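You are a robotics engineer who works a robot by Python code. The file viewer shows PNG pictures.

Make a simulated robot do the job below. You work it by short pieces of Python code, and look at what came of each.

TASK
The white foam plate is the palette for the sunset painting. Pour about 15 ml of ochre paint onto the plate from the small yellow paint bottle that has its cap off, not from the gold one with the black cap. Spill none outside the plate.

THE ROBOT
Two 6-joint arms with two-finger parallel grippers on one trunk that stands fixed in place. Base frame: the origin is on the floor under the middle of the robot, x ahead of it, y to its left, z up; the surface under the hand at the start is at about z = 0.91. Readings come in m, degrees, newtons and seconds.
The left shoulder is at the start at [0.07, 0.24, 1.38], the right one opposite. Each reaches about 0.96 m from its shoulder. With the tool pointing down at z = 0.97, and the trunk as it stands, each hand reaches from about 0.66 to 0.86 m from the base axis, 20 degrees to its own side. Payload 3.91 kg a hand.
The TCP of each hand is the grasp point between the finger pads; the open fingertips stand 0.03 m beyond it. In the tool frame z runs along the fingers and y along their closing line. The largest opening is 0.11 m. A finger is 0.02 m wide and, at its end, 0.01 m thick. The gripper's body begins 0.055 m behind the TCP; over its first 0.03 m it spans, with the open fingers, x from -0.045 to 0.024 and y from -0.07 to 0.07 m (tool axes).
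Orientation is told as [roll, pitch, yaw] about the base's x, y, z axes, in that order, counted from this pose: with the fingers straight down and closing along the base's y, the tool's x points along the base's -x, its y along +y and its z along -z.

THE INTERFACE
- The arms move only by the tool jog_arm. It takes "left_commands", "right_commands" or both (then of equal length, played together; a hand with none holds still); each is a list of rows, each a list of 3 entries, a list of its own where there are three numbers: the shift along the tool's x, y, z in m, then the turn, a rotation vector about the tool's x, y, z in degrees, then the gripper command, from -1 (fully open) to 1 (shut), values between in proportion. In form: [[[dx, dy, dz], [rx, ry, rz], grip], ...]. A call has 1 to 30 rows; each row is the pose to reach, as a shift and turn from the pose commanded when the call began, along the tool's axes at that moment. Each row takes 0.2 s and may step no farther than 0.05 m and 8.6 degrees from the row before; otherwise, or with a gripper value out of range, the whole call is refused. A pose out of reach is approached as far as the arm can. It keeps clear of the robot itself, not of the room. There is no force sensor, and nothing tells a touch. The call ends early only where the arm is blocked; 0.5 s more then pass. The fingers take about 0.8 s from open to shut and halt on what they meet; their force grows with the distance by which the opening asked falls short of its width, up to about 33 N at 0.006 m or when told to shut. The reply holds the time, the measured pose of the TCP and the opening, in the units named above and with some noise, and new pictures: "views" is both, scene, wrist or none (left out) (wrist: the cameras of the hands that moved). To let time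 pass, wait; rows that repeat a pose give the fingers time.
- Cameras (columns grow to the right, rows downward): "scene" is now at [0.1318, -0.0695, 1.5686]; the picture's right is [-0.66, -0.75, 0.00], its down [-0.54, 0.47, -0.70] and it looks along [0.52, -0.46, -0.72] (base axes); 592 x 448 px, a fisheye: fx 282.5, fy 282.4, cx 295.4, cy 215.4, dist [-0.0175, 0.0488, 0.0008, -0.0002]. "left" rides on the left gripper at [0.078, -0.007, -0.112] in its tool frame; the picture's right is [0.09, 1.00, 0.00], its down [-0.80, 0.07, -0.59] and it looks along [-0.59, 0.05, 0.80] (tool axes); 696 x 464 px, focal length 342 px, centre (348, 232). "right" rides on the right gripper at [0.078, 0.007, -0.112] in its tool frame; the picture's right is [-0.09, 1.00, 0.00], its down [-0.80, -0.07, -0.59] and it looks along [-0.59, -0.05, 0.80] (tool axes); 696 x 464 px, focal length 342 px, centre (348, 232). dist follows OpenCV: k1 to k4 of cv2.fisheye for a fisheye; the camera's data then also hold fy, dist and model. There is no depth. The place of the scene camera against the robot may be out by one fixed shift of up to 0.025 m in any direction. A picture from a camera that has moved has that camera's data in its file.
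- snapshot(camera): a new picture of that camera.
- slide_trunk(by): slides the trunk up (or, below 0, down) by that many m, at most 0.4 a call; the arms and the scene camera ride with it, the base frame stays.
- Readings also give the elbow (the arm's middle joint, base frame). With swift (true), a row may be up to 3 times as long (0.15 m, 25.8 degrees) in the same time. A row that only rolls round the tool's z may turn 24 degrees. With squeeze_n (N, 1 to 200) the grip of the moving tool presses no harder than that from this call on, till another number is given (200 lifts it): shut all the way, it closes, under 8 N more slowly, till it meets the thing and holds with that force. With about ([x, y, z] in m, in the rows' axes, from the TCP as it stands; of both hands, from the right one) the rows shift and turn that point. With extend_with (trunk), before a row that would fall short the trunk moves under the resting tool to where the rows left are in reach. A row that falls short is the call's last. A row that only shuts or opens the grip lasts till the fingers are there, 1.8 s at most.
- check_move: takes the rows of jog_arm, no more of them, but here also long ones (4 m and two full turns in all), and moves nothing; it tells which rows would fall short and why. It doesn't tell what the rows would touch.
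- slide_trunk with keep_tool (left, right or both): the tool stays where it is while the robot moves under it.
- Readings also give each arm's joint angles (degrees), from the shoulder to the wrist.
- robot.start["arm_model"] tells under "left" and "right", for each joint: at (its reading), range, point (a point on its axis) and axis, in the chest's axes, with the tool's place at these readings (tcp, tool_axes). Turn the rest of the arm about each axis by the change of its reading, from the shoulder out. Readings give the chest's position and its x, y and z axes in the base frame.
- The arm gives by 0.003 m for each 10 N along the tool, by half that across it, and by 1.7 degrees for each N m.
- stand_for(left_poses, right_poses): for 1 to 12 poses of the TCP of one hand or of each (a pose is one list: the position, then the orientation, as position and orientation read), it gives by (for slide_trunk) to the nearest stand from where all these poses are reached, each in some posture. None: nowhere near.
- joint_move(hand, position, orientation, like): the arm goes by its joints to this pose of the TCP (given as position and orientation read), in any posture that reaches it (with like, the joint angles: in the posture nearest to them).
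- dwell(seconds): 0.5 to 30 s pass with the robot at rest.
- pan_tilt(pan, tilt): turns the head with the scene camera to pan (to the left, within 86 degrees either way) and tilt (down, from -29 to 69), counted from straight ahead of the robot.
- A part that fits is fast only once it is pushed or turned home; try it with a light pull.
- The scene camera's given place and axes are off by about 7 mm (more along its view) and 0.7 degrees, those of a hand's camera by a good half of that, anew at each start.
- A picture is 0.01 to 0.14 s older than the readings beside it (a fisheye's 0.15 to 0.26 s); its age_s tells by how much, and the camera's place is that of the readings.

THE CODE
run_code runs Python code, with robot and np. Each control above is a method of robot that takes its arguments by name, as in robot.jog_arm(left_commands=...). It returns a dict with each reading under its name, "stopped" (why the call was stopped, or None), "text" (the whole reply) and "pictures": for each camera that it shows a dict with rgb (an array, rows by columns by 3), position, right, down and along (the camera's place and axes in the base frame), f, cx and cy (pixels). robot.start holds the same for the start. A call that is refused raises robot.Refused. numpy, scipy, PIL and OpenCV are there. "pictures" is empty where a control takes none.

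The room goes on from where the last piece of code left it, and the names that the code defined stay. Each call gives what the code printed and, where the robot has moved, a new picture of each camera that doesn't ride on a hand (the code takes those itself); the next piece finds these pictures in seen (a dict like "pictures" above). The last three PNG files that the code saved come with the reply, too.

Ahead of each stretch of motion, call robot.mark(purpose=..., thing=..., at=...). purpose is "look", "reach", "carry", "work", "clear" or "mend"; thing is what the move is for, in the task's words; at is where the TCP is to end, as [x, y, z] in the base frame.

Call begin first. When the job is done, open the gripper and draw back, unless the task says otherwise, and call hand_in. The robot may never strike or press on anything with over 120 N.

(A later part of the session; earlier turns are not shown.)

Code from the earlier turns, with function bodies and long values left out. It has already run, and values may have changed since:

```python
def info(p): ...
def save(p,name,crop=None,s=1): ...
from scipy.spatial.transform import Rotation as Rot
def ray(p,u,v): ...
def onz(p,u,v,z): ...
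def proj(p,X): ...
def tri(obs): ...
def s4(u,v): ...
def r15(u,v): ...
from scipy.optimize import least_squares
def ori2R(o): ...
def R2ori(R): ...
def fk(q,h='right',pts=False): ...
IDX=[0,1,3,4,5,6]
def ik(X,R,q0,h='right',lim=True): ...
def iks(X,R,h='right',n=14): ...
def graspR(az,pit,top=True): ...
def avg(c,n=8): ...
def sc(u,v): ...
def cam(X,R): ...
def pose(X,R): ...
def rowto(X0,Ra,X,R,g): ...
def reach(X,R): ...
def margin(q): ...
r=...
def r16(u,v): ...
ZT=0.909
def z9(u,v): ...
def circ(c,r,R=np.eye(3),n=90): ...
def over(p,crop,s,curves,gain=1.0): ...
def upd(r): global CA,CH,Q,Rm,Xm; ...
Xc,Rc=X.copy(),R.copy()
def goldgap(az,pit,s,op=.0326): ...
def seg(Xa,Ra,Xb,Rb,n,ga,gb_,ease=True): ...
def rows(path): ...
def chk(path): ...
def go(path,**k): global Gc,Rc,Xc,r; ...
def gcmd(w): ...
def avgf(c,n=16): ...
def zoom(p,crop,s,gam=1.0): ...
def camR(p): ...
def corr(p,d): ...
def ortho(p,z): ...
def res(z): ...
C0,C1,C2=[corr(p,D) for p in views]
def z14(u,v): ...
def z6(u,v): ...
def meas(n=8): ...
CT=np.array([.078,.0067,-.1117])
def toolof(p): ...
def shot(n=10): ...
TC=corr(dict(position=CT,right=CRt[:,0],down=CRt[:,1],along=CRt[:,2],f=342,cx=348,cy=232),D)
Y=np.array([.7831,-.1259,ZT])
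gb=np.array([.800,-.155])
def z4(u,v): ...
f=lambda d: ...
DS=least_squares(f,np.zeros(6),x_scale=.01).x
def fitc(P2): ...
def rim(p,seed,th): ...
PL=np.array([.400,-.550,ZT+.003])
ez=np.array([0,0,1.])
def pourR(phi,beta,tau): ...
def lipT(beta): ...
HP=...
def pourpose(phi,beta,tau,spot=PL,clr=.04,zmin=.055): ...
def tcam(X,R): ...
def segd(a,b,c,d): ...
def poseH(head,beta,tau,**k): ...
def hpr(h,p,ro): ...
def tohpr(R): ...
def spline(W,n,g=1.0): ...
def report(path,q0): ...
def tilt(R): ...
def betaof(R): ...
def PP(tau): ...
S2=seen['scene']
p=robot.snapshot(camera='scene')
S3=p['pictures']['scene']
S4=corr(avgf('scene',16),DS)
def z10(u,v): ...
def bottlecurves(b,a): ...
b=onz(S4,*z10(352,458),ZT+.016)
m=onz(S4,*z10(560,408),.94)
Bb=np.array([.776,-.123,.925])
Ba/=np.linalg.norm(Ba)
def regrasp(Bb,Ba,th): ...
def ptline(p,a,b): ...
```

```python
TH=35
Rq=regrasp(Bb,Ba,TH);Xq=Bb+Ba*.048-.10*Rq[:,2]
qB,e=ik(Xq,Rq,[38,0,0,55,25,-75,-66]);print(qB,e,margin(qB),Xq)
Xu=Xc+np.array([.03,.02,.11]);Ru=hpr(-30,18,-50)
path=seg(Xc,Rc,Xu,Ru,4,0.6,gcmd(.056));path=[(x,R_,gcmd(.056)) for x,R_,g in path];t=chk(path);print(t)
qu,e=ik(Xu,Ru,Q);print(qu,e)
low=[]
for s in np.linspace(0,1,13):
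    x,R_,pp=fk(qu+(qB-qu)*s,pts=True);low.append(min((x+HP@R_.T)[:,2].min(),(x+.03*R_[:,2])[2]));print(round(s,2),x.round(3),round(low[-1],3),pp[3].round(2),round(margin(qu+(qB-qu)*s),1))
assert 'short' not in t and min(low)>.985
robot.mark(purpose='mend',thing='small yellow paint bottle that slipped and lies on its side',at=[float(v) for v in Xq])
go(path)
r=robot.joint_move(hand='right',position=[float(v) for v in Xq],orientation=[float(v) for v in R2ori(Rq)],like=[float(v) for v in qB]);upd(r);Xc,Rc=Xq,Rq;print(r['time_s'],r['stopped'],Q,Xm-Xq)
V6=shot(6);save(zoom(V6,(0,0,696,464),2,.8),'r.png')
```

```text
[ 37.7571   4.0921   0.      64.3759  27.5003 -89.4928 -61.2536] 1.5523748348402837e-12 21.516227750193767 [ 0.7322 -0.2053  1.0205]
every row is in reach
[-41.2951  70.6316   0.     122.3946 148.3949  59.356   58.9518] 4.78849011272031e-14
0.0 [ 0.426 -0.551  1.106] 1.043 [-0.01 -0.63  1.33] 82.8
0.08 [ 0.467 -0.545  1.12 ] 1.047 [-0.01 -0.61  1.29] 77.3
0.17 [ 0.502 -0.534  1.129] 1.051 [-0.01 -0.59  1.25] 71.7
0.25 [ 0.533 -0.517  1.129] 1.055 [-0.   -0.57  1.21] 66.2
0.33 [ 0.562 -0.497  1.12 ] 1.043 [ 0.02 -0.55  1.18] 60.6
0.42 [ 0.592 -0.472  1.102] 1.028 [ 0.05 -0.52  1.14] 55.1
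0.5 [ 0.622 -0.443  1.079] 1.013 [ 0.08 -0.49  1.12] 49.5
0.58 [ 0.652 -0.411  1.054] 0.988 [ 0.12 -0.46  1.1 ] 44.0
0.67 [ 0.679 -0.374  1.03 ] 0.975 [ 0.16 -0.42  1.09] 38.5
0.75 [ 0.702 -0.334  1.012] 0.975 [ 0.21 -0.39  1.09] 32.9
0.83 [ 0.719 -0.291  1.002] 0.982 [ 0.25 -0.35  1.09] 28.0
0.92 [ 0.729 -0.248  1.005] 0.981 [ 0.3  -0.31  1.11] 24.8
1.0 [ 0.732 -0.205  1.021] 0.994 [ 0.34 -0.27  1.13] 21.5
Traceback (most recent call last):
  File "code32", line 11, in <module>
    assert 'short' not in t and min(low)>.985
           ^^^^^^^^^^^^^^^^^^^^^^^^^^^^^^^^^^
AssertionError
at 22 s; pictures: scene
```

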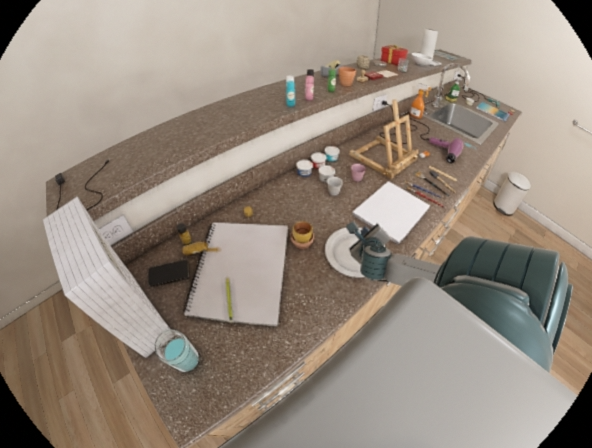

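```python
Xq=Bb+Ba*.048-.12*Rq[:,2]
qB,e=ik(Xq,Rq,qB)
low=[]
for s in np.linspace(0,1,13):
    x,R_,pp=fk(qu+(qB-qu)*s,pts=True);low.append(min((x+HP@R_.T)[:,2].min(),(x+.03*R_[:,2])[2]))
print(np.round(low,3));assert min(low)>.98
robot.mark(purpose='mend',thing='small yellow paint bottle that slipped and lies on its side',at=[float(v) for v in Xq])
go(path)
r=robot.joint_move(hand='right',position=[float(v) for v in Xq],orientation=[float(v) for v in R2ori(Rq)],like=[float(v) for v in qB]);upd(r);Xc,Rc=Xq,Rq;print(r['time_s'],r['stopped'],Q,Xm-Xq)
V6=shot(6);save(zoom(V6,(0,0,696,464),2,.8),'r.png')
```

```text
[1.043 1.048 1.053 1.058 1.048 1.035 1.023 1.    0.988 0.99  0.998 0.998 1.012]
t 23.8 stopped None pos [ 0.4275 -0.55    1.1042] err [ 0.0014  0.0014 -0.0017] rot err [0.19 0.17 0.03] gap 0.0553 q [-42.5  72.7   0.  123.1 148.5  60.6  61.1]
28.3 None [ 37.2   5.    0.   69.2  28.2 -93.2 -59.4] [ 0.0004  0.0009 -0.0009]
at 28 s; pictures: scene, r.png
```

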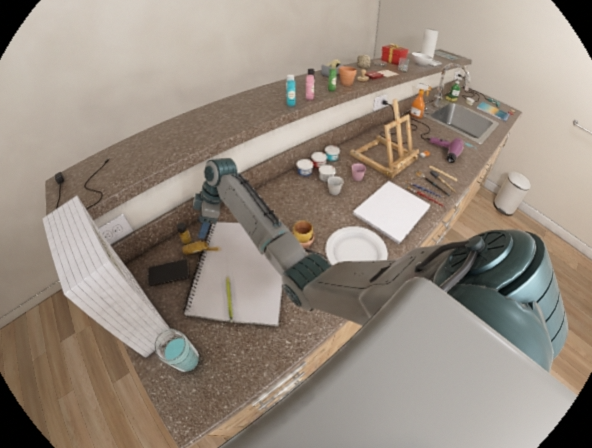

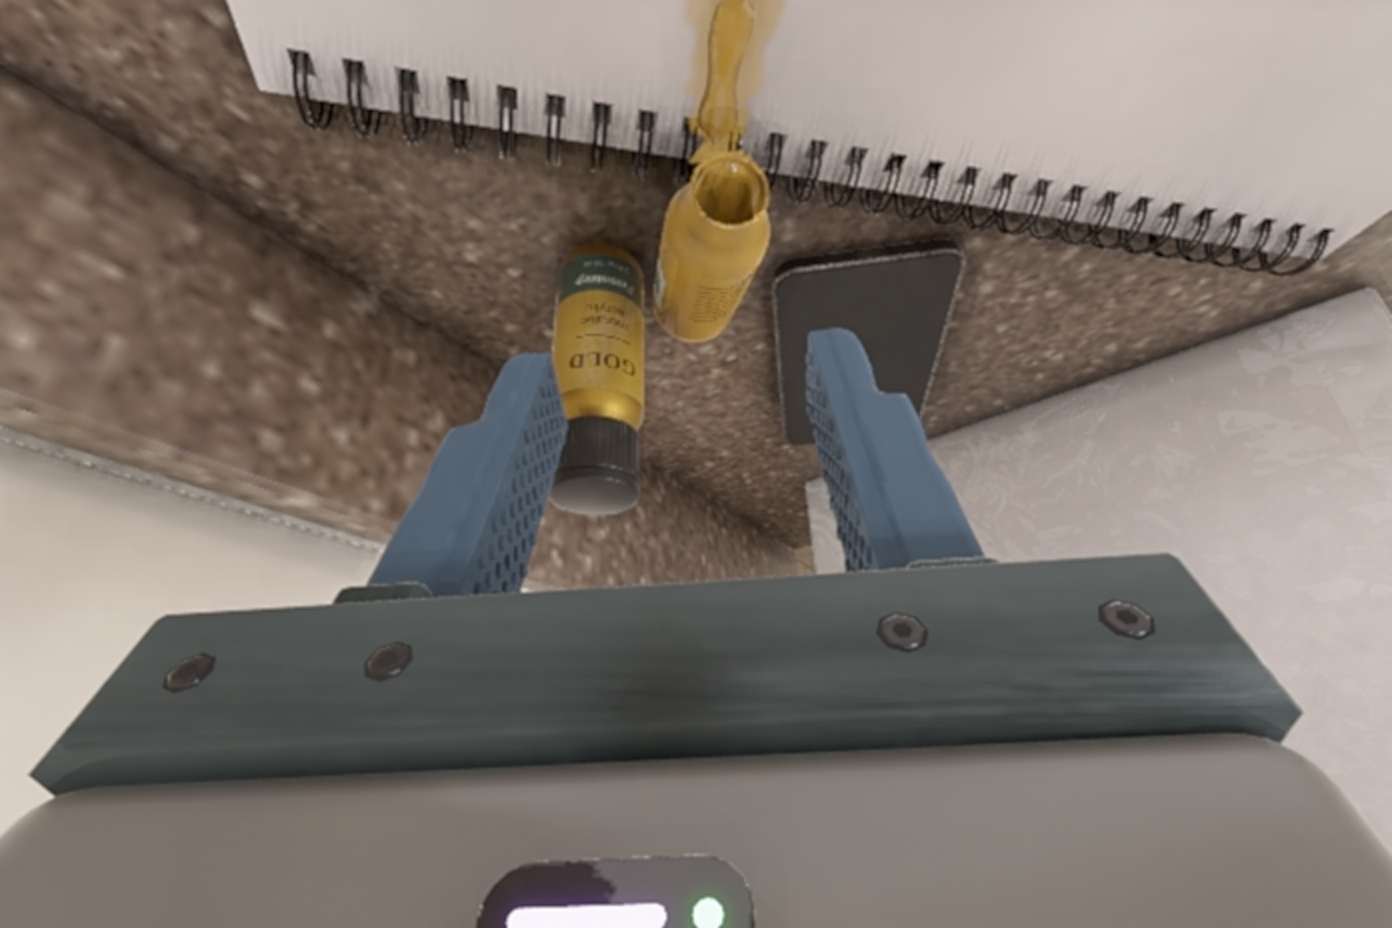

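```python
V6=shot(16);S5=corr(avgf('scene',8),DS)
save(zoom(V6,(310,0,410,180),6,.8),'r.png');save(zoom(V6,(335,55,395,120),15,.8),'l.png');save(np.hstack([zoom(S4,(170,220,230,270),10,.9),zoom(S5,(170,220,230,270),10,.9)]),'s.png')
```

```text
at 28 s; pictures: r.png, l.png, s.png
```

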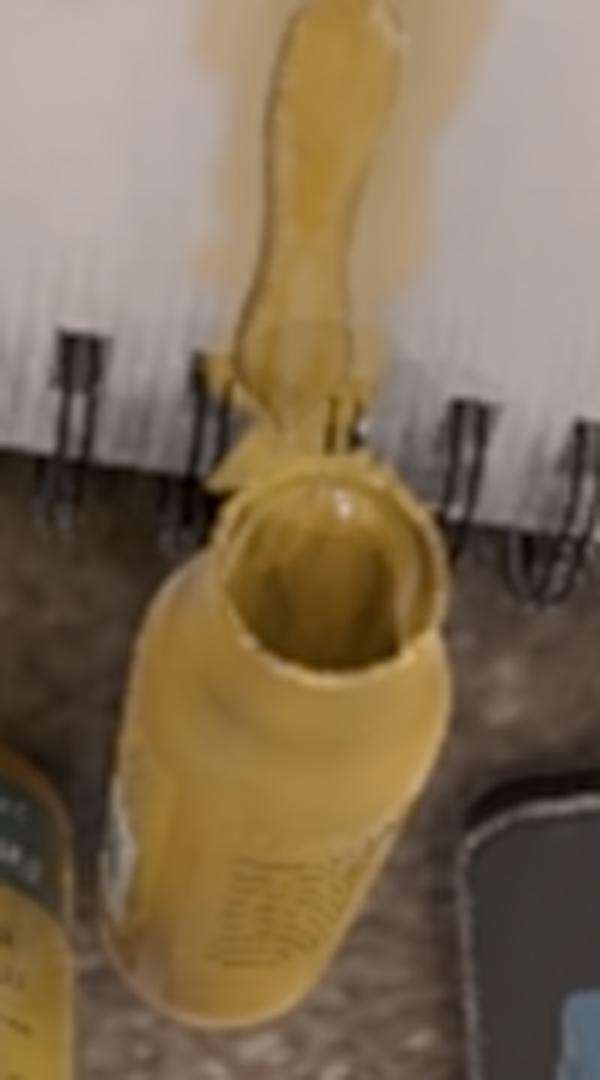

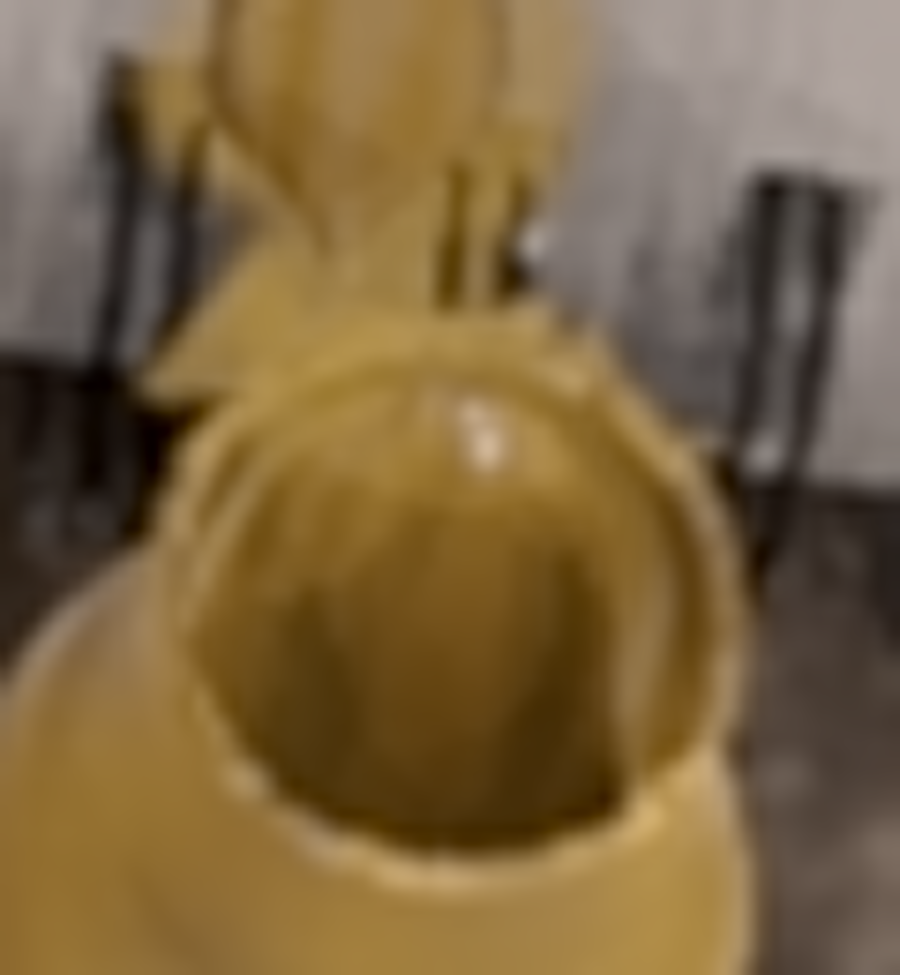

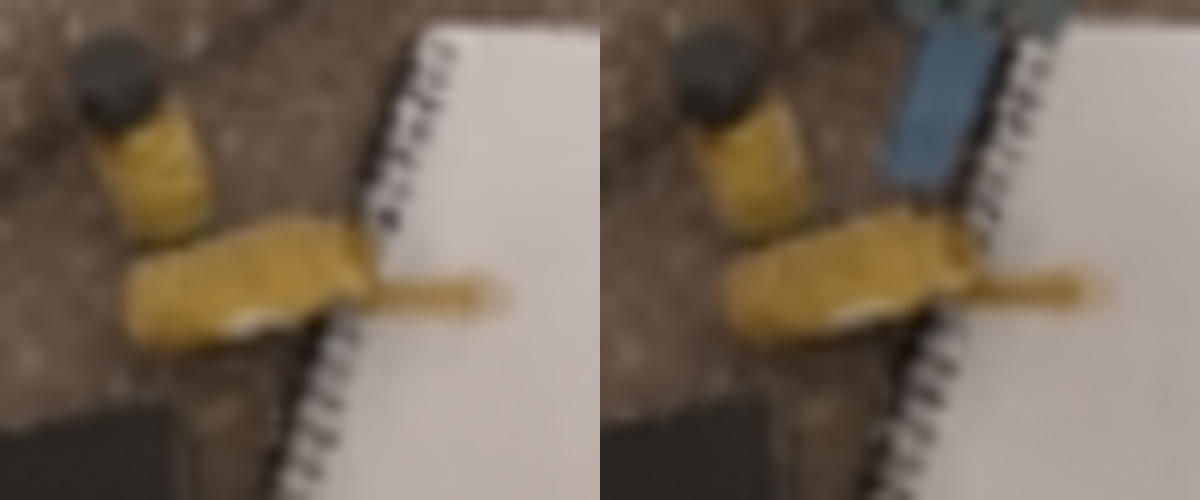

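```python
from scipy.spatial import ConvexHull
def zz(o,s,pts):return np.array([[o[0]+(u+.5)/s-.5,o[1]+(v+.5)/s-.5] for u,v in pts])
sil=zz((310,0),6,[(124,700),(116,770),(104,850),(102,920),(140,995),(215,1027),(290,1005),(340,930),(400,830),(443,730)])
mo=zz((335,55),15,[(160,560),(172,470),(690,440),(745,600),(738,720),(640,850),(460,897),(330,870),(225,800),(175,690)])
def frame(a):
    x=np.cross(a,[0.01,.01,1]);x/=np.linalg.norm(x);return np.stack([x,np.cross(a,x),a],1)
def hulld(pts,uv):
    h=ConvexHull(uv);return (pts@h.equations[:,:2].T+h.equations[:,2]).max(1)
def axis(az,el):return np.array([np.cos(az)*np.cos(el),np.sin(az)*np.cos(el),np.sin(el)])
def f(z):
    b=z[:3];a=axis(z[3],z[4]);F=frame(a)
    body=np.vstack([circ(b+a*h,r_,F) for h,r_ in[(0,.0145),(.002,.016),(.067,.016)]])
    return np.r_[hulld(sil,proj(V6,body)),hulld(mo,proj(V6,circ(b+a*.09,.0098,F))),(body[:,2].min()-ZT)/.0005,(proj(S5,b+a*.09)[0]-z10(560,400))/1.5]
s=least_squares(f,np.r_[Bb,np.radians(-118),.15],x_scale=.01);print(s.x,np.degrees(s.x[3:]),s.fun.round(1))
Bb=s.x[:3];Ba=axis(*s.x[3:]);print('mouth',Bb+Ba*.09)
cv=bottlecurves(Bb,Ba)+[(circ([*gb,ZT+h],r_),(0,255,0)) for h,r_ in[(0.002,.016),(.098,.0145)]]
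save(over(V6,(260,40,410,270),4,cv,1.3),'r.png');save(over(S5,(170,220,230,270),16,cv),'s.png')
```

```text
[ 0.7723 -0.1341  0.9231 -2.2466  0.3963] [-128.7192   22.7056] [-0.3 -0.6 -0.5 -0.7  0.5  0.7  0.1 -1.1 -0.5 -1.4  0.5  1.6  1.7  1.   1.2  0.8  0.   0.4  1.   0.2  0.2  1.1 -1.4]
mouth [ 0.7203 -0.1988  0.9578]
at 28 s; pictures: r.png, s.png
```

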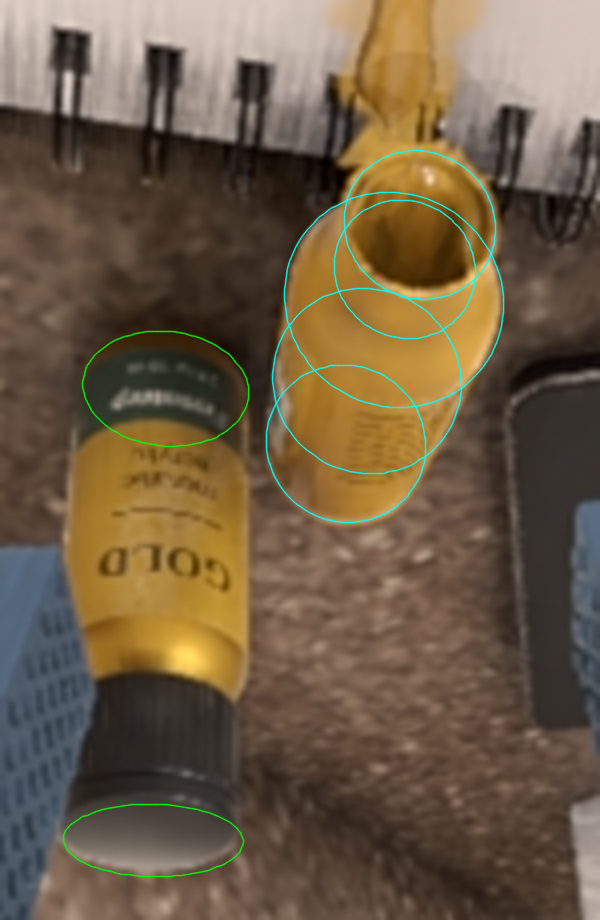

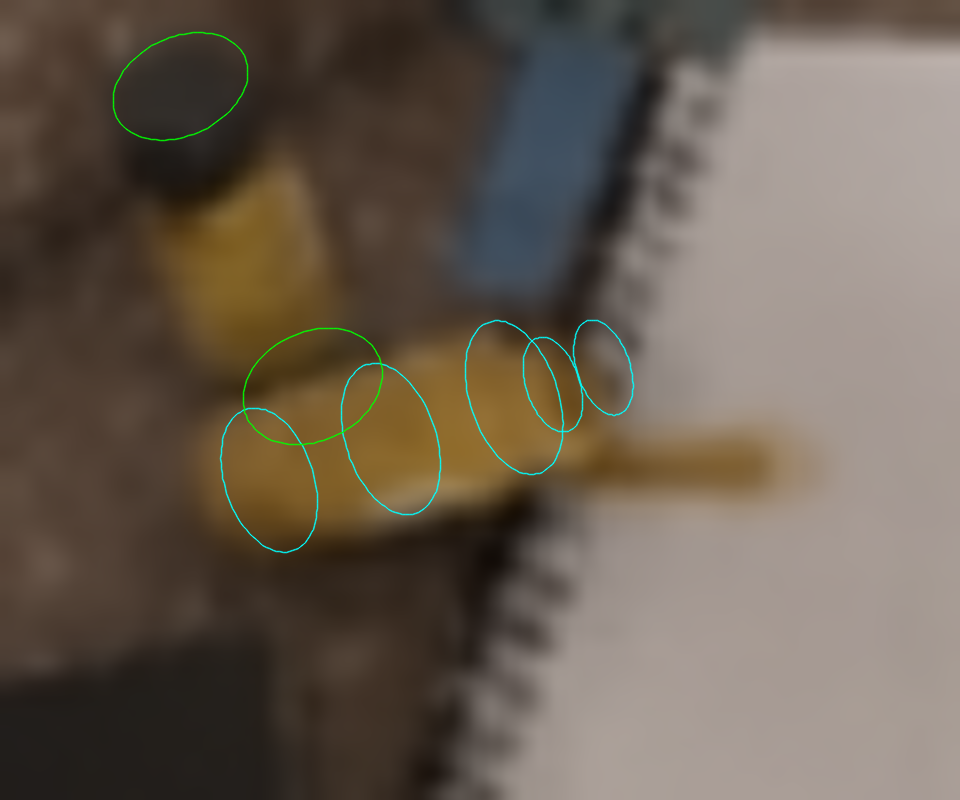

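```python
sils=zz((170,220),16,[(197,480),(205,432),(300,402),(380,372),(460,345),(560,348),(598,400),(240,560),(300,560),(400,535),(480,508)])
def model(b,a):
    F=frame(a);return np.vstack([circ(b+a*h,r_,F) for h,r_ in[(0,.0145),(.002,.016),(.067,.016)]]),circ(b+a*.09,.0101,F)
def f(z):
    b=z[:3];a=axis(z[3],z[4]);body,m=model(b,a)
    return np.r_[hulld(sil,proj(V6,body))/.7,hulld(mo,proj(V6,m))/.7,(body[:,2].min()-ZT)/.0005,hulld(sils+z[5:7],proj(S4,np.vstack([body,m])))/.6,z[5:7]/.8]
s=least_squares(f,np.r_[Bb,np.radians(-128),.3,0,0],x_scale=.01);print(s.x,np.degrees(s.x[3:5]),s.fun.round(1))
Bb=s.x[:3];Ba=axis(*s.x[3:5]);print('mouth',Bb+Ba*.09)
TH=40;HG=.048
Rq=regrasp(Bb,Ba,TH);Xq=Bb+Ba*HG-.062*Rq[:,2];print(tohpr(Rq),Xq)
path=seg(Xc,Rc,Xq,Rq,5,Gc,gcmd(.05));t=chk(path);print(t);assert 'short' not in t
robot.mark(purpose='mend',thing='small yellow paint bottle that slipped and lies on its side',at=[float(v) for v in Xq])
go(path);V7=shot(10);cv=bottlecurves(Bb,Ba)+[(circ([*gb,ZT+h],r_),(0,255,0)) for h,r_ in[(0.002,.016),(.098,.0145)]]
save(over(V7,(220,40,470,300),4,cv,1.3),'r.png')
```

```text
[ 0.7727 -0.1336  0.9229 -2.2481  0.3898  1.3488 -0.6263] [-128.8092   22.3352] [-0.4 -0.8 -0.7 -1.1  0.3  0.7 -0.1 -1.6 -0.6 -1.9  0.   1.5  1.5  0.5  1.1  0.8 -0.1  0.4  1.1 -0.1 -0.3  0.1  0.8 -0.2  0.1  0.  -0.7 -0.8 -0.3
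 -0.3  0.4  0.3  1.7 -0.8]
mouth [ 0.7205 -0.1984  0.9571]
(np.float64(51.19076654780205), np.float64(72.33519270508481), np.float64(180.0)) [ 0.7331 -0.1828  1.0002]
every row is in reach
t 30.1 stopped None pos [ 0.7328 -0.1818  1.0006] err [-0.0003  0.001   0.0004] rot err [-0.19  0.03  0.18] gap 0.0526 q [ 37.8  -1.3   0.   64.3  12.3 -90.6 -49.3]
at 30 s; pictures: scene, r.png
```

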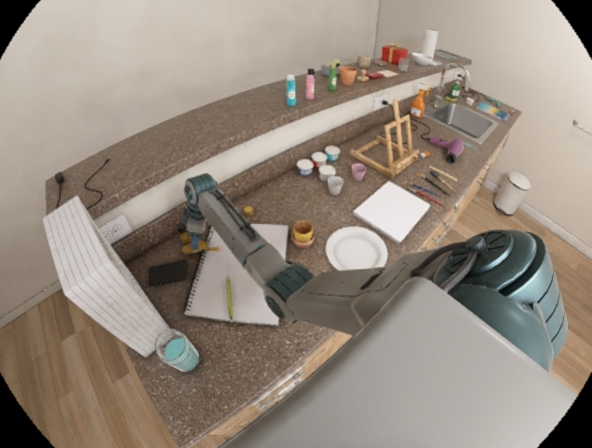

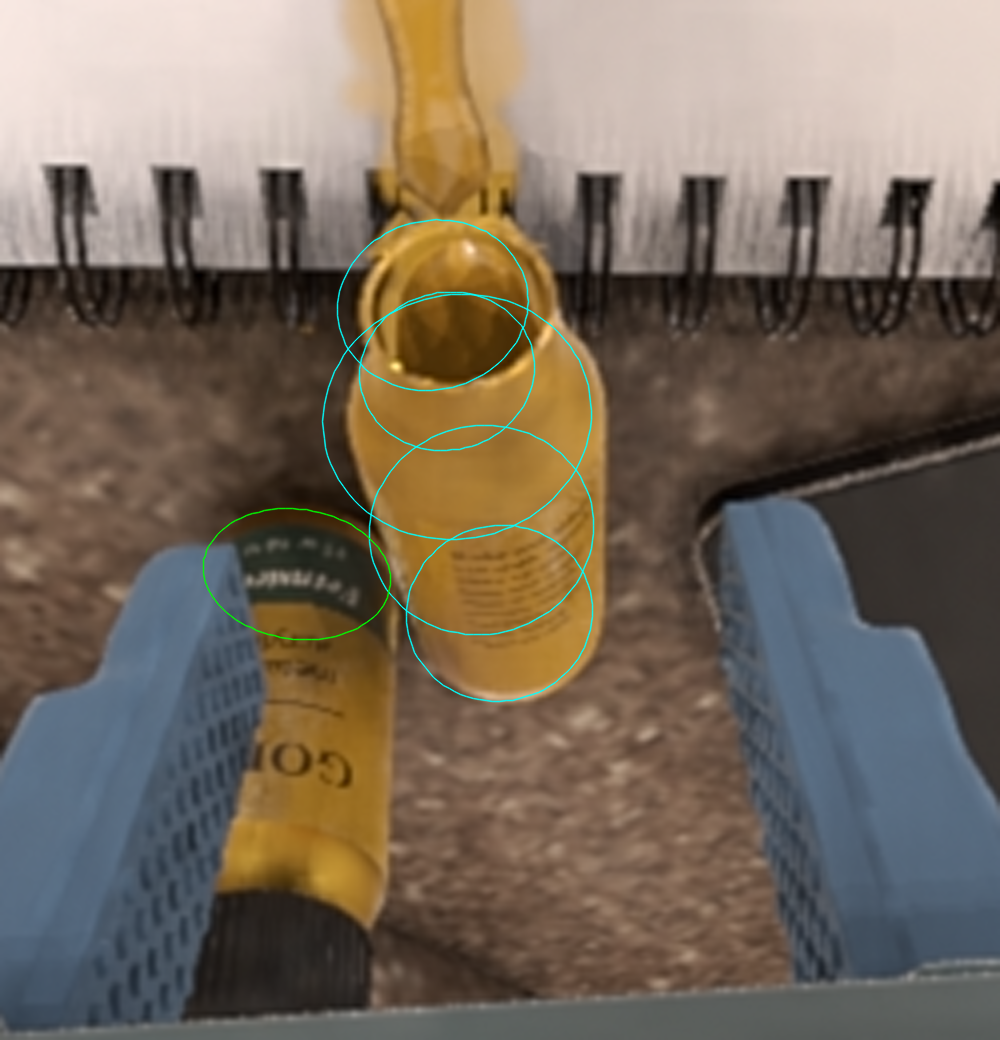

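```python
sil7=zz((220,40),4,[(347,410),(356,470),(378,540),(402,620),(425,668),(465,694),(510,701),(560,688),(595,650),(606,590),(608,500),(607,410)])
mo7=zz((220,40),4,[(360,310),(368,268),(540,262),(556,302),(540,350),(500,378),(450,390),(400,378),(370,350)])
def f(z):
    b=z[:3];a=axis(z[3],z[4]);body,m=model(b,a);b6,m6=model(b+z[7:10],a)
    return np.r_[hulld(sil7,proj(V7,body))/.7,hulld(mo7,proj(V7,m))/.7,hulld(sil,proj(V6,b6))/.7,hulld(mo,proj(V6,m6))/.7,z[7:10]/.001,(body[:,2].min()-ZT)/.0007,hulld(sils+z[5:7],proj(S4,np.vstack([body,m])))/.6,z[5:7]/.8]
s=least_squares(f,np.r_[s.x[:7],0,0,0],x_scale=.01);print(s.x,np.degrees(s.x[3:5]),s.fun.round(1))
Bb=s.x[:3];Ba=axis(*s.x[3:5]);print('mouth',Bb+Ba*.09)
Rq=regrasp(Bb,Ba,TH);Xq=Bb+Ba*HG-.004*Rq[:,2];print(tohpr(Rq),Xq,'err',V7['X']-Xc)
tipsP=np.array([Xq+Rq@np.array([x,sg*y,z]) for x in(-.01,.01) for sg in(-1,1) for y,z in[(.016,.03),(.025,.03),(.035,.03),(.035,.012),(.043,.008)]])
print('tip z',tipsP[:,2].min(),'gold',np.linalg.norm(tipsP[:,:2]-gb,axis=1).min()-.016,'phone',min(ptline(p[:2],(.738,-.126),(.80,.0)) for p in tipsP),min(ptline(p[:2],(.738,-.126),(.68,-.098)) for p in tipsP),'spiral',min(ptline(p[:2],(.808,-.261),(.62,-.086)) for p in tipsP))
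bd=np.array([Xq+Rq@np.array([-.045,y,-.055]) for y in np.linspace(-.07,.07,29)]);print('body',bd[:,2].min(),np.linalg.norm(bd[:,:2]-gb,axis=1).min()-.0145)
cv=bottlecurves(Bb,Ba);save(over(V7,(220,40,470,300),4,cv,1.3),'r.png')
```

```text
[ 0.7722 -0.1315  0.9226 -2.2567  0.3807  1.0316 -0.0968  0.0017 -0.001  -0.0004] [-129.3018   21.8146] [-1.6 -1.2  0.2  2.1  1.7 -0.  -0.7  0.1 -0.   0.2  0.3 -0.6 -0.5  0.7 -0.8  0.9  0.9 -0.8 -0.6 -0.1  0.1 -0.2 -0.9 -1.1 -1.9 -0.7 -0.  -0.2 -1.2
 -0.3 -1.5  0.7  2.1  1.7  0.5  1.   0.8  0.2  0.9  1.7  0.6  1.7 -1.  -0.4 -0.7 -0.   0.6 -0.3  0.1  0.2 -0.3 -0.8 -0.3 -0.1  0.4  0.1  1.3 -0.1]
mouth [ 0.7193 -0.1962  0.9561]
(np.float64(50.69815578279637), np.float64(71.8146314837614), np.float64(180.0)) [ 0.7432 -0.167   0.9443] err [-0.0014  0.0025 -0.0008]
tip z 0.9126599656848713 gold 0.010427509113730936 phone 0.010790875136957612 0.008127529068182008 spiral 0.014935364701965301
body 1.0105794444445948 0.005215228327709312
at 30 s; pictures: r.png
```

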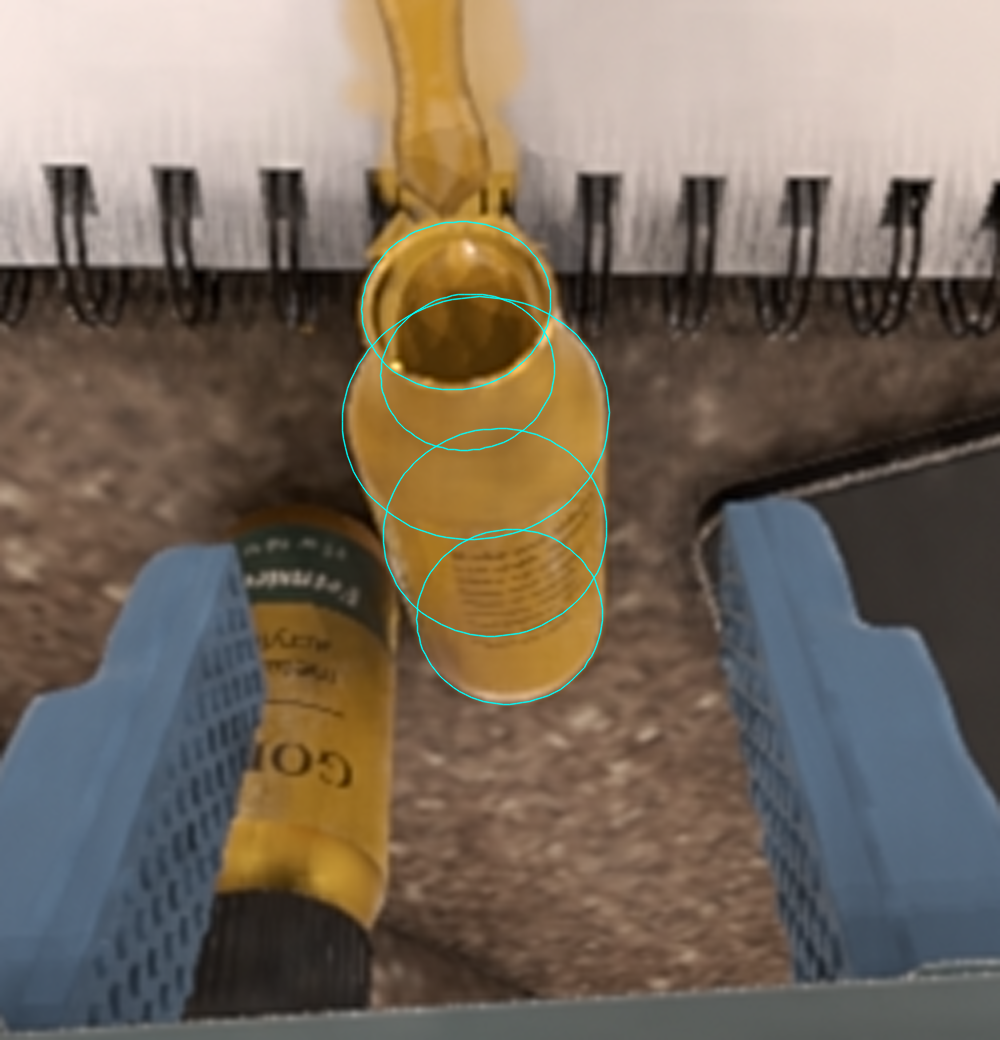

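```python
TH=42;HG=.046
Rq=regrasp(Bb,Ba,TH);Xq=Bb+Ba*HG-.004*Rq[:,2];err=V7['X']-Xc
print(min((Xq+Rq@np.array([x,0,.03]))[2] for x in(-.01,.01)))
path=seg(Xc,Rc,Xq-err*.7,Rq,6,Gc,gcmd(.046));t=chk(path);print(t);assert 'short' not in t
robot.mark(purpose='mend',thing='small yellow paint bottle that slipped and lies on its side',at=[float(v) for v in Xq])
go(path);V8=shot(10);print(V8['X']-Xq);cv=bottlecurves(Bb,Ba)
save(over(V8,(220,60,470,300),4,cv,1.3),'r.png')
```

```text
0.9118853295964242
every row is in reach
t 32.1 stopped None pos [ 0.7457 -0.1663  0.9433] err [ 0.0004  0.0011 -0.0008] rot err [ 0.09 -0.07  0.1 ] gap 0.0461 q [ 38.5  -1.9   0.   53.4  14.2 -78.7 -51.1]
[ 0.0022 -0.0017 -0.0023]
at 32 s; pictures: scene, r.png
```

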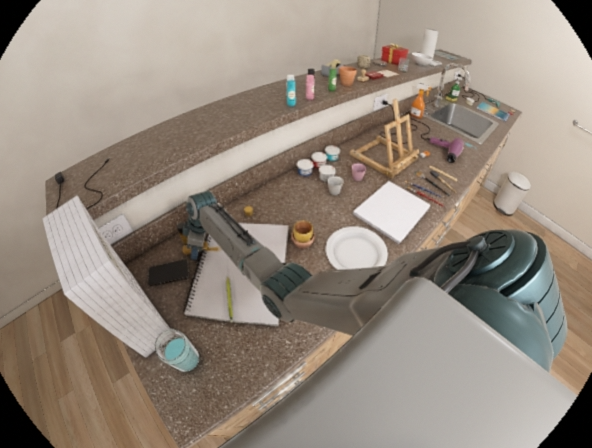

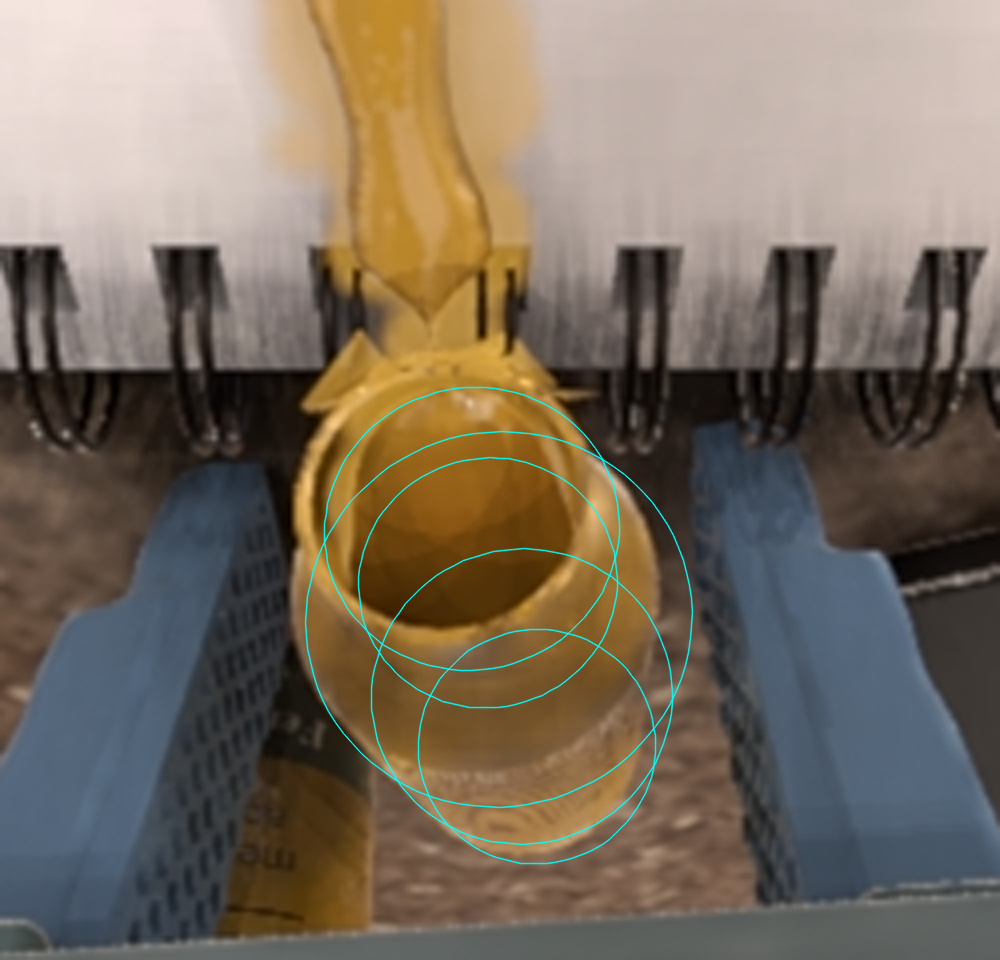

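```python
mo8=zz((220,60),4,[(297,490),(312,430),(360,383),(450,361),(545,390),(598,465),(590,550),(530,615),(440,644),(360,622),(310,560)])
sh8=zz((220,60),4,[(291,590),(303,670),(350,742),(400,795),(450,835),(520,853),(590,828),(640,760),(655,670),(660,590)])
def fitT(mo_,sh_,b0,a0):
    def f(z):
        b=z[:3];a=a0+z[3]*np.cross(a0,[0,1,0])+z[4]*np.array([0,1,0]);a/=np.linalg.norm(a);F=frame(a)
        body=np.vstack([circ(b+a*h,r_,F) for h,r_ in[(0,z[5]-.0015),(.002,z[5]),(z[6],z[5])]]);m=circ(b+a*.09,z[7],F)
        return np.r_[hulld(mo_,proj(TC,m))/.6,hulld(sh_,proj(TC,body))/.6,(b-b0)/.002,z[3:5]/.04,(z[5]-.0158)/.0005,(z[6]-.064)/.003,(z[7]-.0101)/.0003]
    s=least_squares(f,np.r_[b0,0,0,.016,.065,.0101],x_scale=.001);z=s.x
    a=a0+z[3]*np.cross(a0,[0,1,0])+z[4]*np.array([0,1,0]);a/=np.linalg.norm(a);return z[:3],a,z[5:],s.fun
b,a,sz,fun=fitT(mo8,sh8,Rq.T@(Bb-Xq),Rq.T@Ba);print(b+a*HG,a,Rq.T@Ba,sz,fun.round(1))
dy=(b+a*HG)[1];assert abs(dy)<.003
Xn=Xc+Rc@np.array([0,dy,0])+[0,0,.0008]
robot.mark(purpose='mend',thing='small yellow paint bottle that slipped and lies on its side',at=[float(v) for v in Xn])
go([(Xn,Rc,Gc),(Xn,Rc,1.0)],squeeze_n=200)
V9=shot(10);save(zoom(V9,(220,60,470,300),4,.8),'r.png')
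```

```text
[-0.      0.0007  0.004 ] [ 0.7474  0.0124 -0.6643] [ 0.7431  0.     -0.6691] [0.0161 0.0641 0.0102] [-0.4  1.7  0.6 -1.9 -0.5  1.6  1.3 -1.1 -0.2  0.3 -1.2  0.7 -0.4  0.3  1.2 -0.5 -0.6 -0.4  1.8  0.2 -1.7 -0.1  0.1 -0.1  0.2  0.3  0.5  0.   0.4]
t 33.3 stopped None pos [ 0.7442 -0.1672  0.9447] err [-0.0005 -0.0003 -0.0002] rot err [ 0.01 -0.01  0.2 ] gap 0.0302 q [ 38.4  -1.9   0.   53.7  14.1 -79.1 -51. ]
at 34 s; pictures: scene, r.png
```

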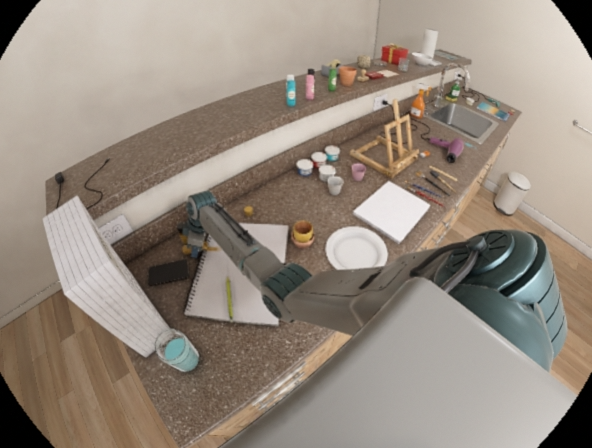

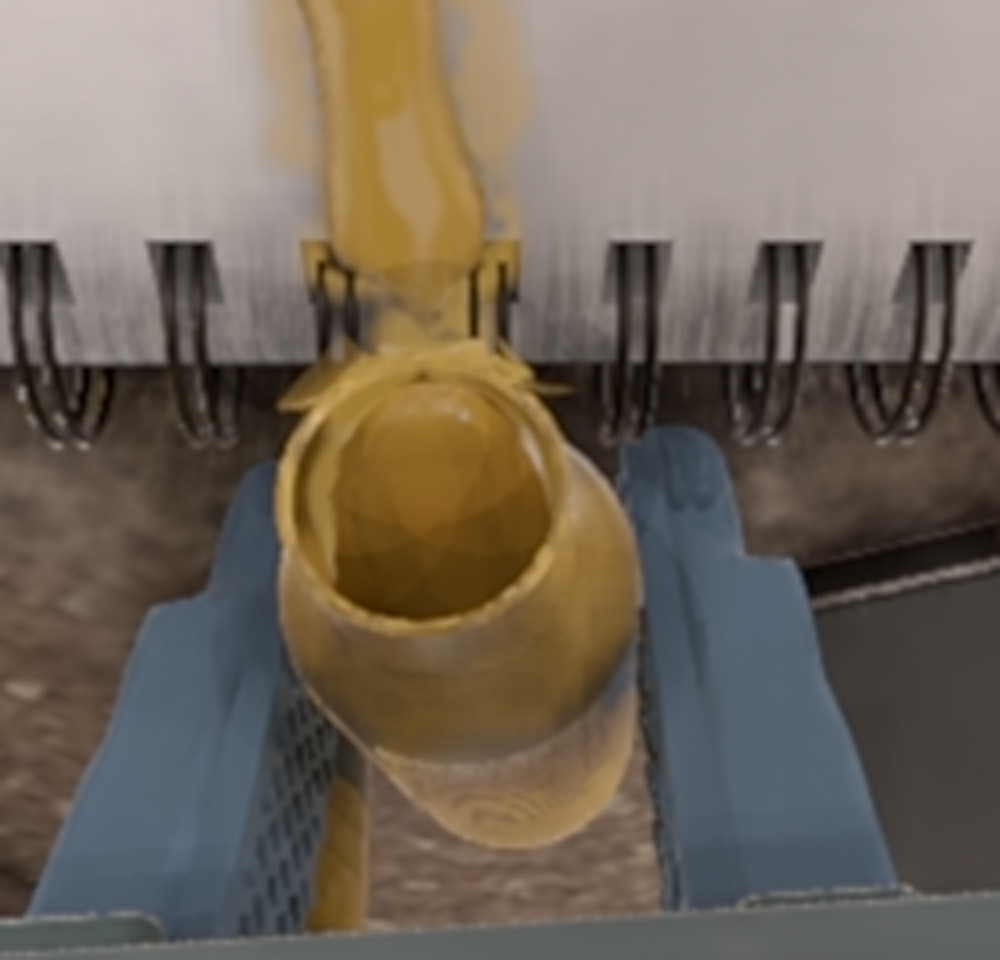

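```python
At=np.array([np.cos(np.radians(TH)),0,-np.sin(np.radians(TH))]);Ft=np.array([np.sin(np.radians(TH)),0,np.cos(np.radians(TH))]);Lt=np.cross(At,Ft)
Gt=np.array([0,0,.004]);Mt=Gt+At*(.09-HG);Bt=Gt-At*HG
h0,p0,_=tohpr(Rc);print(tilt(Rc),h0,p0)
Rn=hpr(h0-3,p0+8,172);Xn=Xc+[-.003,-.005,.03]
path=seg(Xc,Rc,Xn,Rn,5,1,1);t=chk(path);print(t,tilt(Rn));assert 'short' not in t
robot.mark(purpose='mend',thing='small yellow paint bottle that slipped and lies on its side',at=[float(v) for v in Xn])
go(path);V10=shot(8);save(zoom(V10,(220,60,470,300),4,.8),'r.png');save(zoom(V10,(0,0,696,464),1.6,.8),'l.png')
```

```text
68.18536851623858 50.69815578279636 69.81463148376143
every row is in reach 60.0845099446857
t 36.6 stopped None pos [ 0.7433 -0.1726  0.9756] err [ 0.0016 -0.0007  0.0007] rot err [ 0.04  0.35 -0.01] gap 0.0302 q [ 41.1  -3.4   0.   55.2   6.2 -87.9 -53.4]
at 37 s; pictures: scene, r.png, l.png
```

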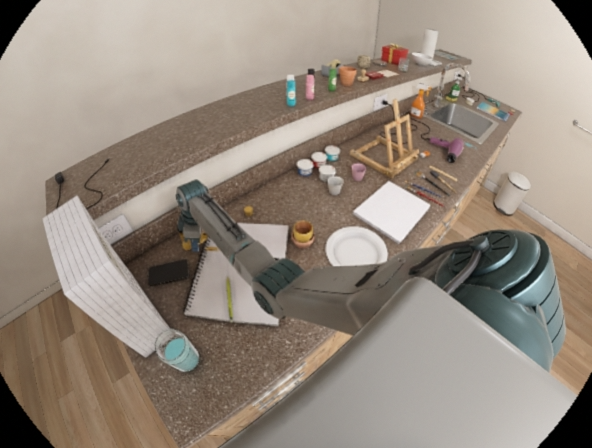

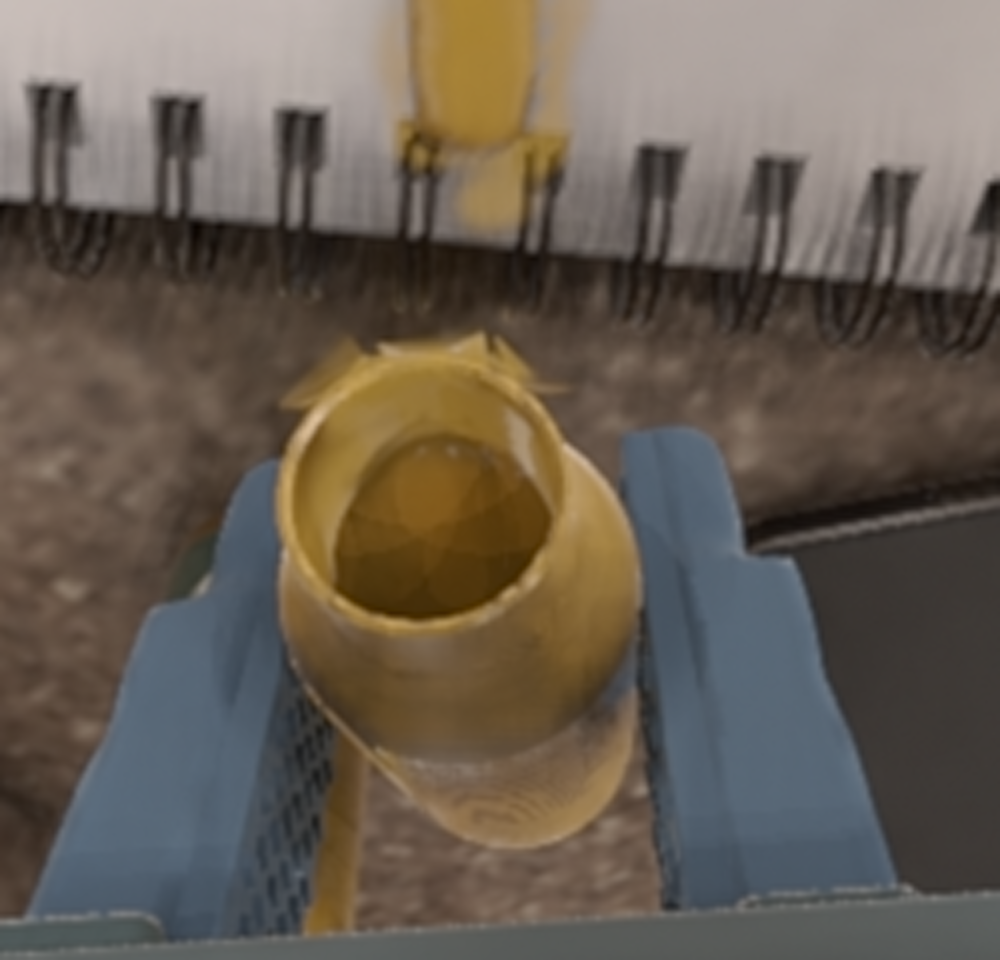

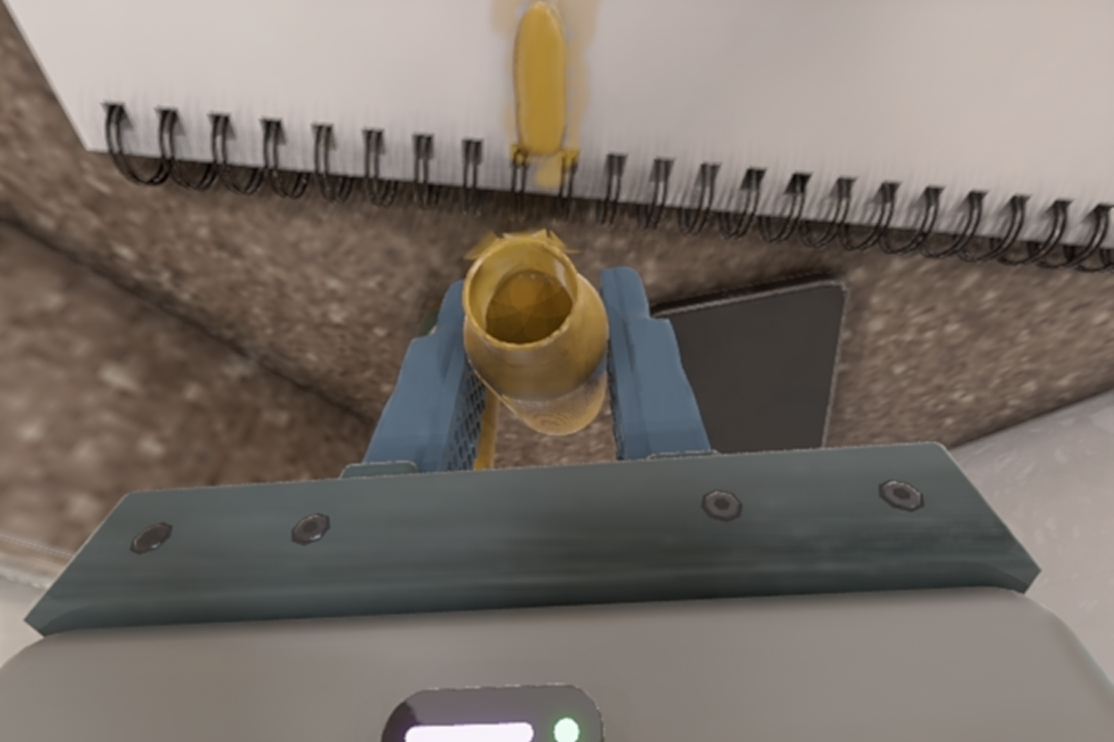

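```python
def Vol(tau,back=0.,head=0.,ri=.0151,rn=.0092,hs=.064,hn=.077,h0=.0015,pw=1.0):
    h=np.linspace(h0,.09,900);u=np.clip((h-hs)/(hn-hs),0,1);rr=rn+(ri-rn)*(.5+.5*np.cos(np.pi*u**pw))
    t=np.radians(tau);d=rn-head/np.sin(t)-(.09-back-h)/np.tan(t)   # liquid where lateral offset > d
    c=np.clip(d/rr,-1,1);return np.trapezoid(rr**2*(np.arccos(c)-c*np.sqrt(1-c*c)),h)*1e6
print('full',Vol(1))
for tau in(60,64,66,68,70,72,74,76,77,78,79,80,82):print(tau,round(Vol(tau),1),round(Vol(tau,head=.002),1),round(Vol(tau,ri=.0145,rn=.009),1))
print([(b_,round(Vol(60,back=b_),1)) for b_ in(.006,.009,.012,.015)])
def pourR(phi,beta,tau):
    p=np.radians(phi);ax=np.array([-np.sin(p),np.cos(p),0])
    return Rot.from_rotvec(ax*np.radians(tau)).as_matrix()@graspR(phi-beta,TH)
def lipT(beta):
    b=np.radians(beta);return Mt+.009*(np.cos(b)*Ft+np.sin(b)*Lt)
def pbt(R):
    a=R@At;return np.degrees(np.arctan2(a[1],a[0])),betaof(R),tilt(R)
print('now',pbt(Rc))
FP=np.array([[x,y,z] for x in(-.01,.01) for y,z in[(-.026,.03),(.026,.03),(.036,0),(-.036,0)]])
def lowest(X,R):
    return min((X+np.vstack([HP,FP])@R.T)[:,2].min(),(X+R@Bt)[2]-.016*np.sin(np.radians(tilt(R))))
def PPx(phi,beta,tau,spot):
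    R=pourR(phi,beta,tau);X=np.array([spot[0],spot[1],0])-R@lipT(beta);X[2]+=ZT+.034-lowest(X,R);return X,R
for phi,beta in[(-135,-10),(-135,-30),(-160,-30),(-110,-30),(-160,-50)]:
    qq=np.array([-20,50,0,90,20,-70,-40.]);o=[]
    for tau in(52,68,78,90):
        X,R=PPx(phi,beta,tau,PL);qq,e=ik(X,R,qq);o.append(f'{qq[IDX].round().astype(int).tolist()}{"" if e<1e-3 else "!"} lip {(X+R@lipT(beta))[2]-ZT:.3f} {proj(tcam(X,R),PL)[0].round()}')
    print(phi,beta,*o,sep='\n   ')
```

```text
full 54.390327564534125
60 47.9 49.7 44.5
64 46.0 48.1 42.8
66 44.8 47.1 41.7
68 43.3 45.9 40.4
70 41.5 44.4 38.8
72 39.4 42.6 36.9
74 36.7 40.4 34.4
76 33.3 37.5 31.3
77 31.4 35.8 29.6
78 29.5 34.0 27.8
79 27.5 32.1 25.9
80 25.5 30.1 24.0
82 21.5 26.1 20.1
[(0.006, np.float64(45.0)), (0.009, np.float64(43.5)), (0.012, np.float64(41.8)), (0.015, np.float64(40.1))]
now (np.float64(-125.448736129717), np.float64(-1.9422201812423796), 60.08450994468568)
-135
   -10
   [-11, 54, 104, 49, -80, -40] lip 0.095 [363.  63.]
   [-20, 62, 102, 65, -55, -42] lip 0.074 [360.  25.]
   [-25, 65, 100, 78, -41, -50] lip 0.066 [357.   5.]
   [-29, 66, 96, 102, -30, -71] lip 0.055 [352.  -6.]
-135
   -30
   [-19, 56, 110, 35, -66, -43] lip 0.095 [421.  76.]
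   [-28, 64, 108, 43, -41, -36] lip 0.079 [430.  33.]
   [-33, 66, 106, 48, -25, -35] lip 0.071 [432.   9.]
   [-36, 66, 102, 72, -10, -56] lip 0.061 [428.  -7.]
-160
   -30
   [-11, 49, 108, 27, -80, -25] lip 0.095 [421.  76.]
   [-21, 55, 109, 27, -57, -12] lip 0.079 [430.  33.]
   [-27, 58, 109, 22, -43, -1] lip 0.071 [432.   9.]
   [-32, 58, 107, 8, -28, 16] lip 0.061 [428.  -7.]
-110
   -30
   [-27, 65, 110, 48, -52, -66] lip 0.095 [421.  76.]
   [-33, 70, 105, 72, -32, -78] lip 0.079 [430.  33.]
   [-34, 70, 101, 98, -26, -99] lip 0.071 [432.   9.]
   [-33, 67, 95, 128, -30, -125] lip 0.061 [428.  -7.]
-160
   -50
   [-17, 45, 111, 8, -73, -33] lip 0.095 [474. 106.]
   [-24, 48, 111, 3, -54, -16] lip 0.080 [493.  67.]
   [-27, 49, 110, -5, -44, -2] lip 0.072 [501.  44.]
   [-30, 48, 108, -22, -33, 18] lip 0.062 [500.  26.]
at 37 s; pictures: none, as the robot has not moved
```

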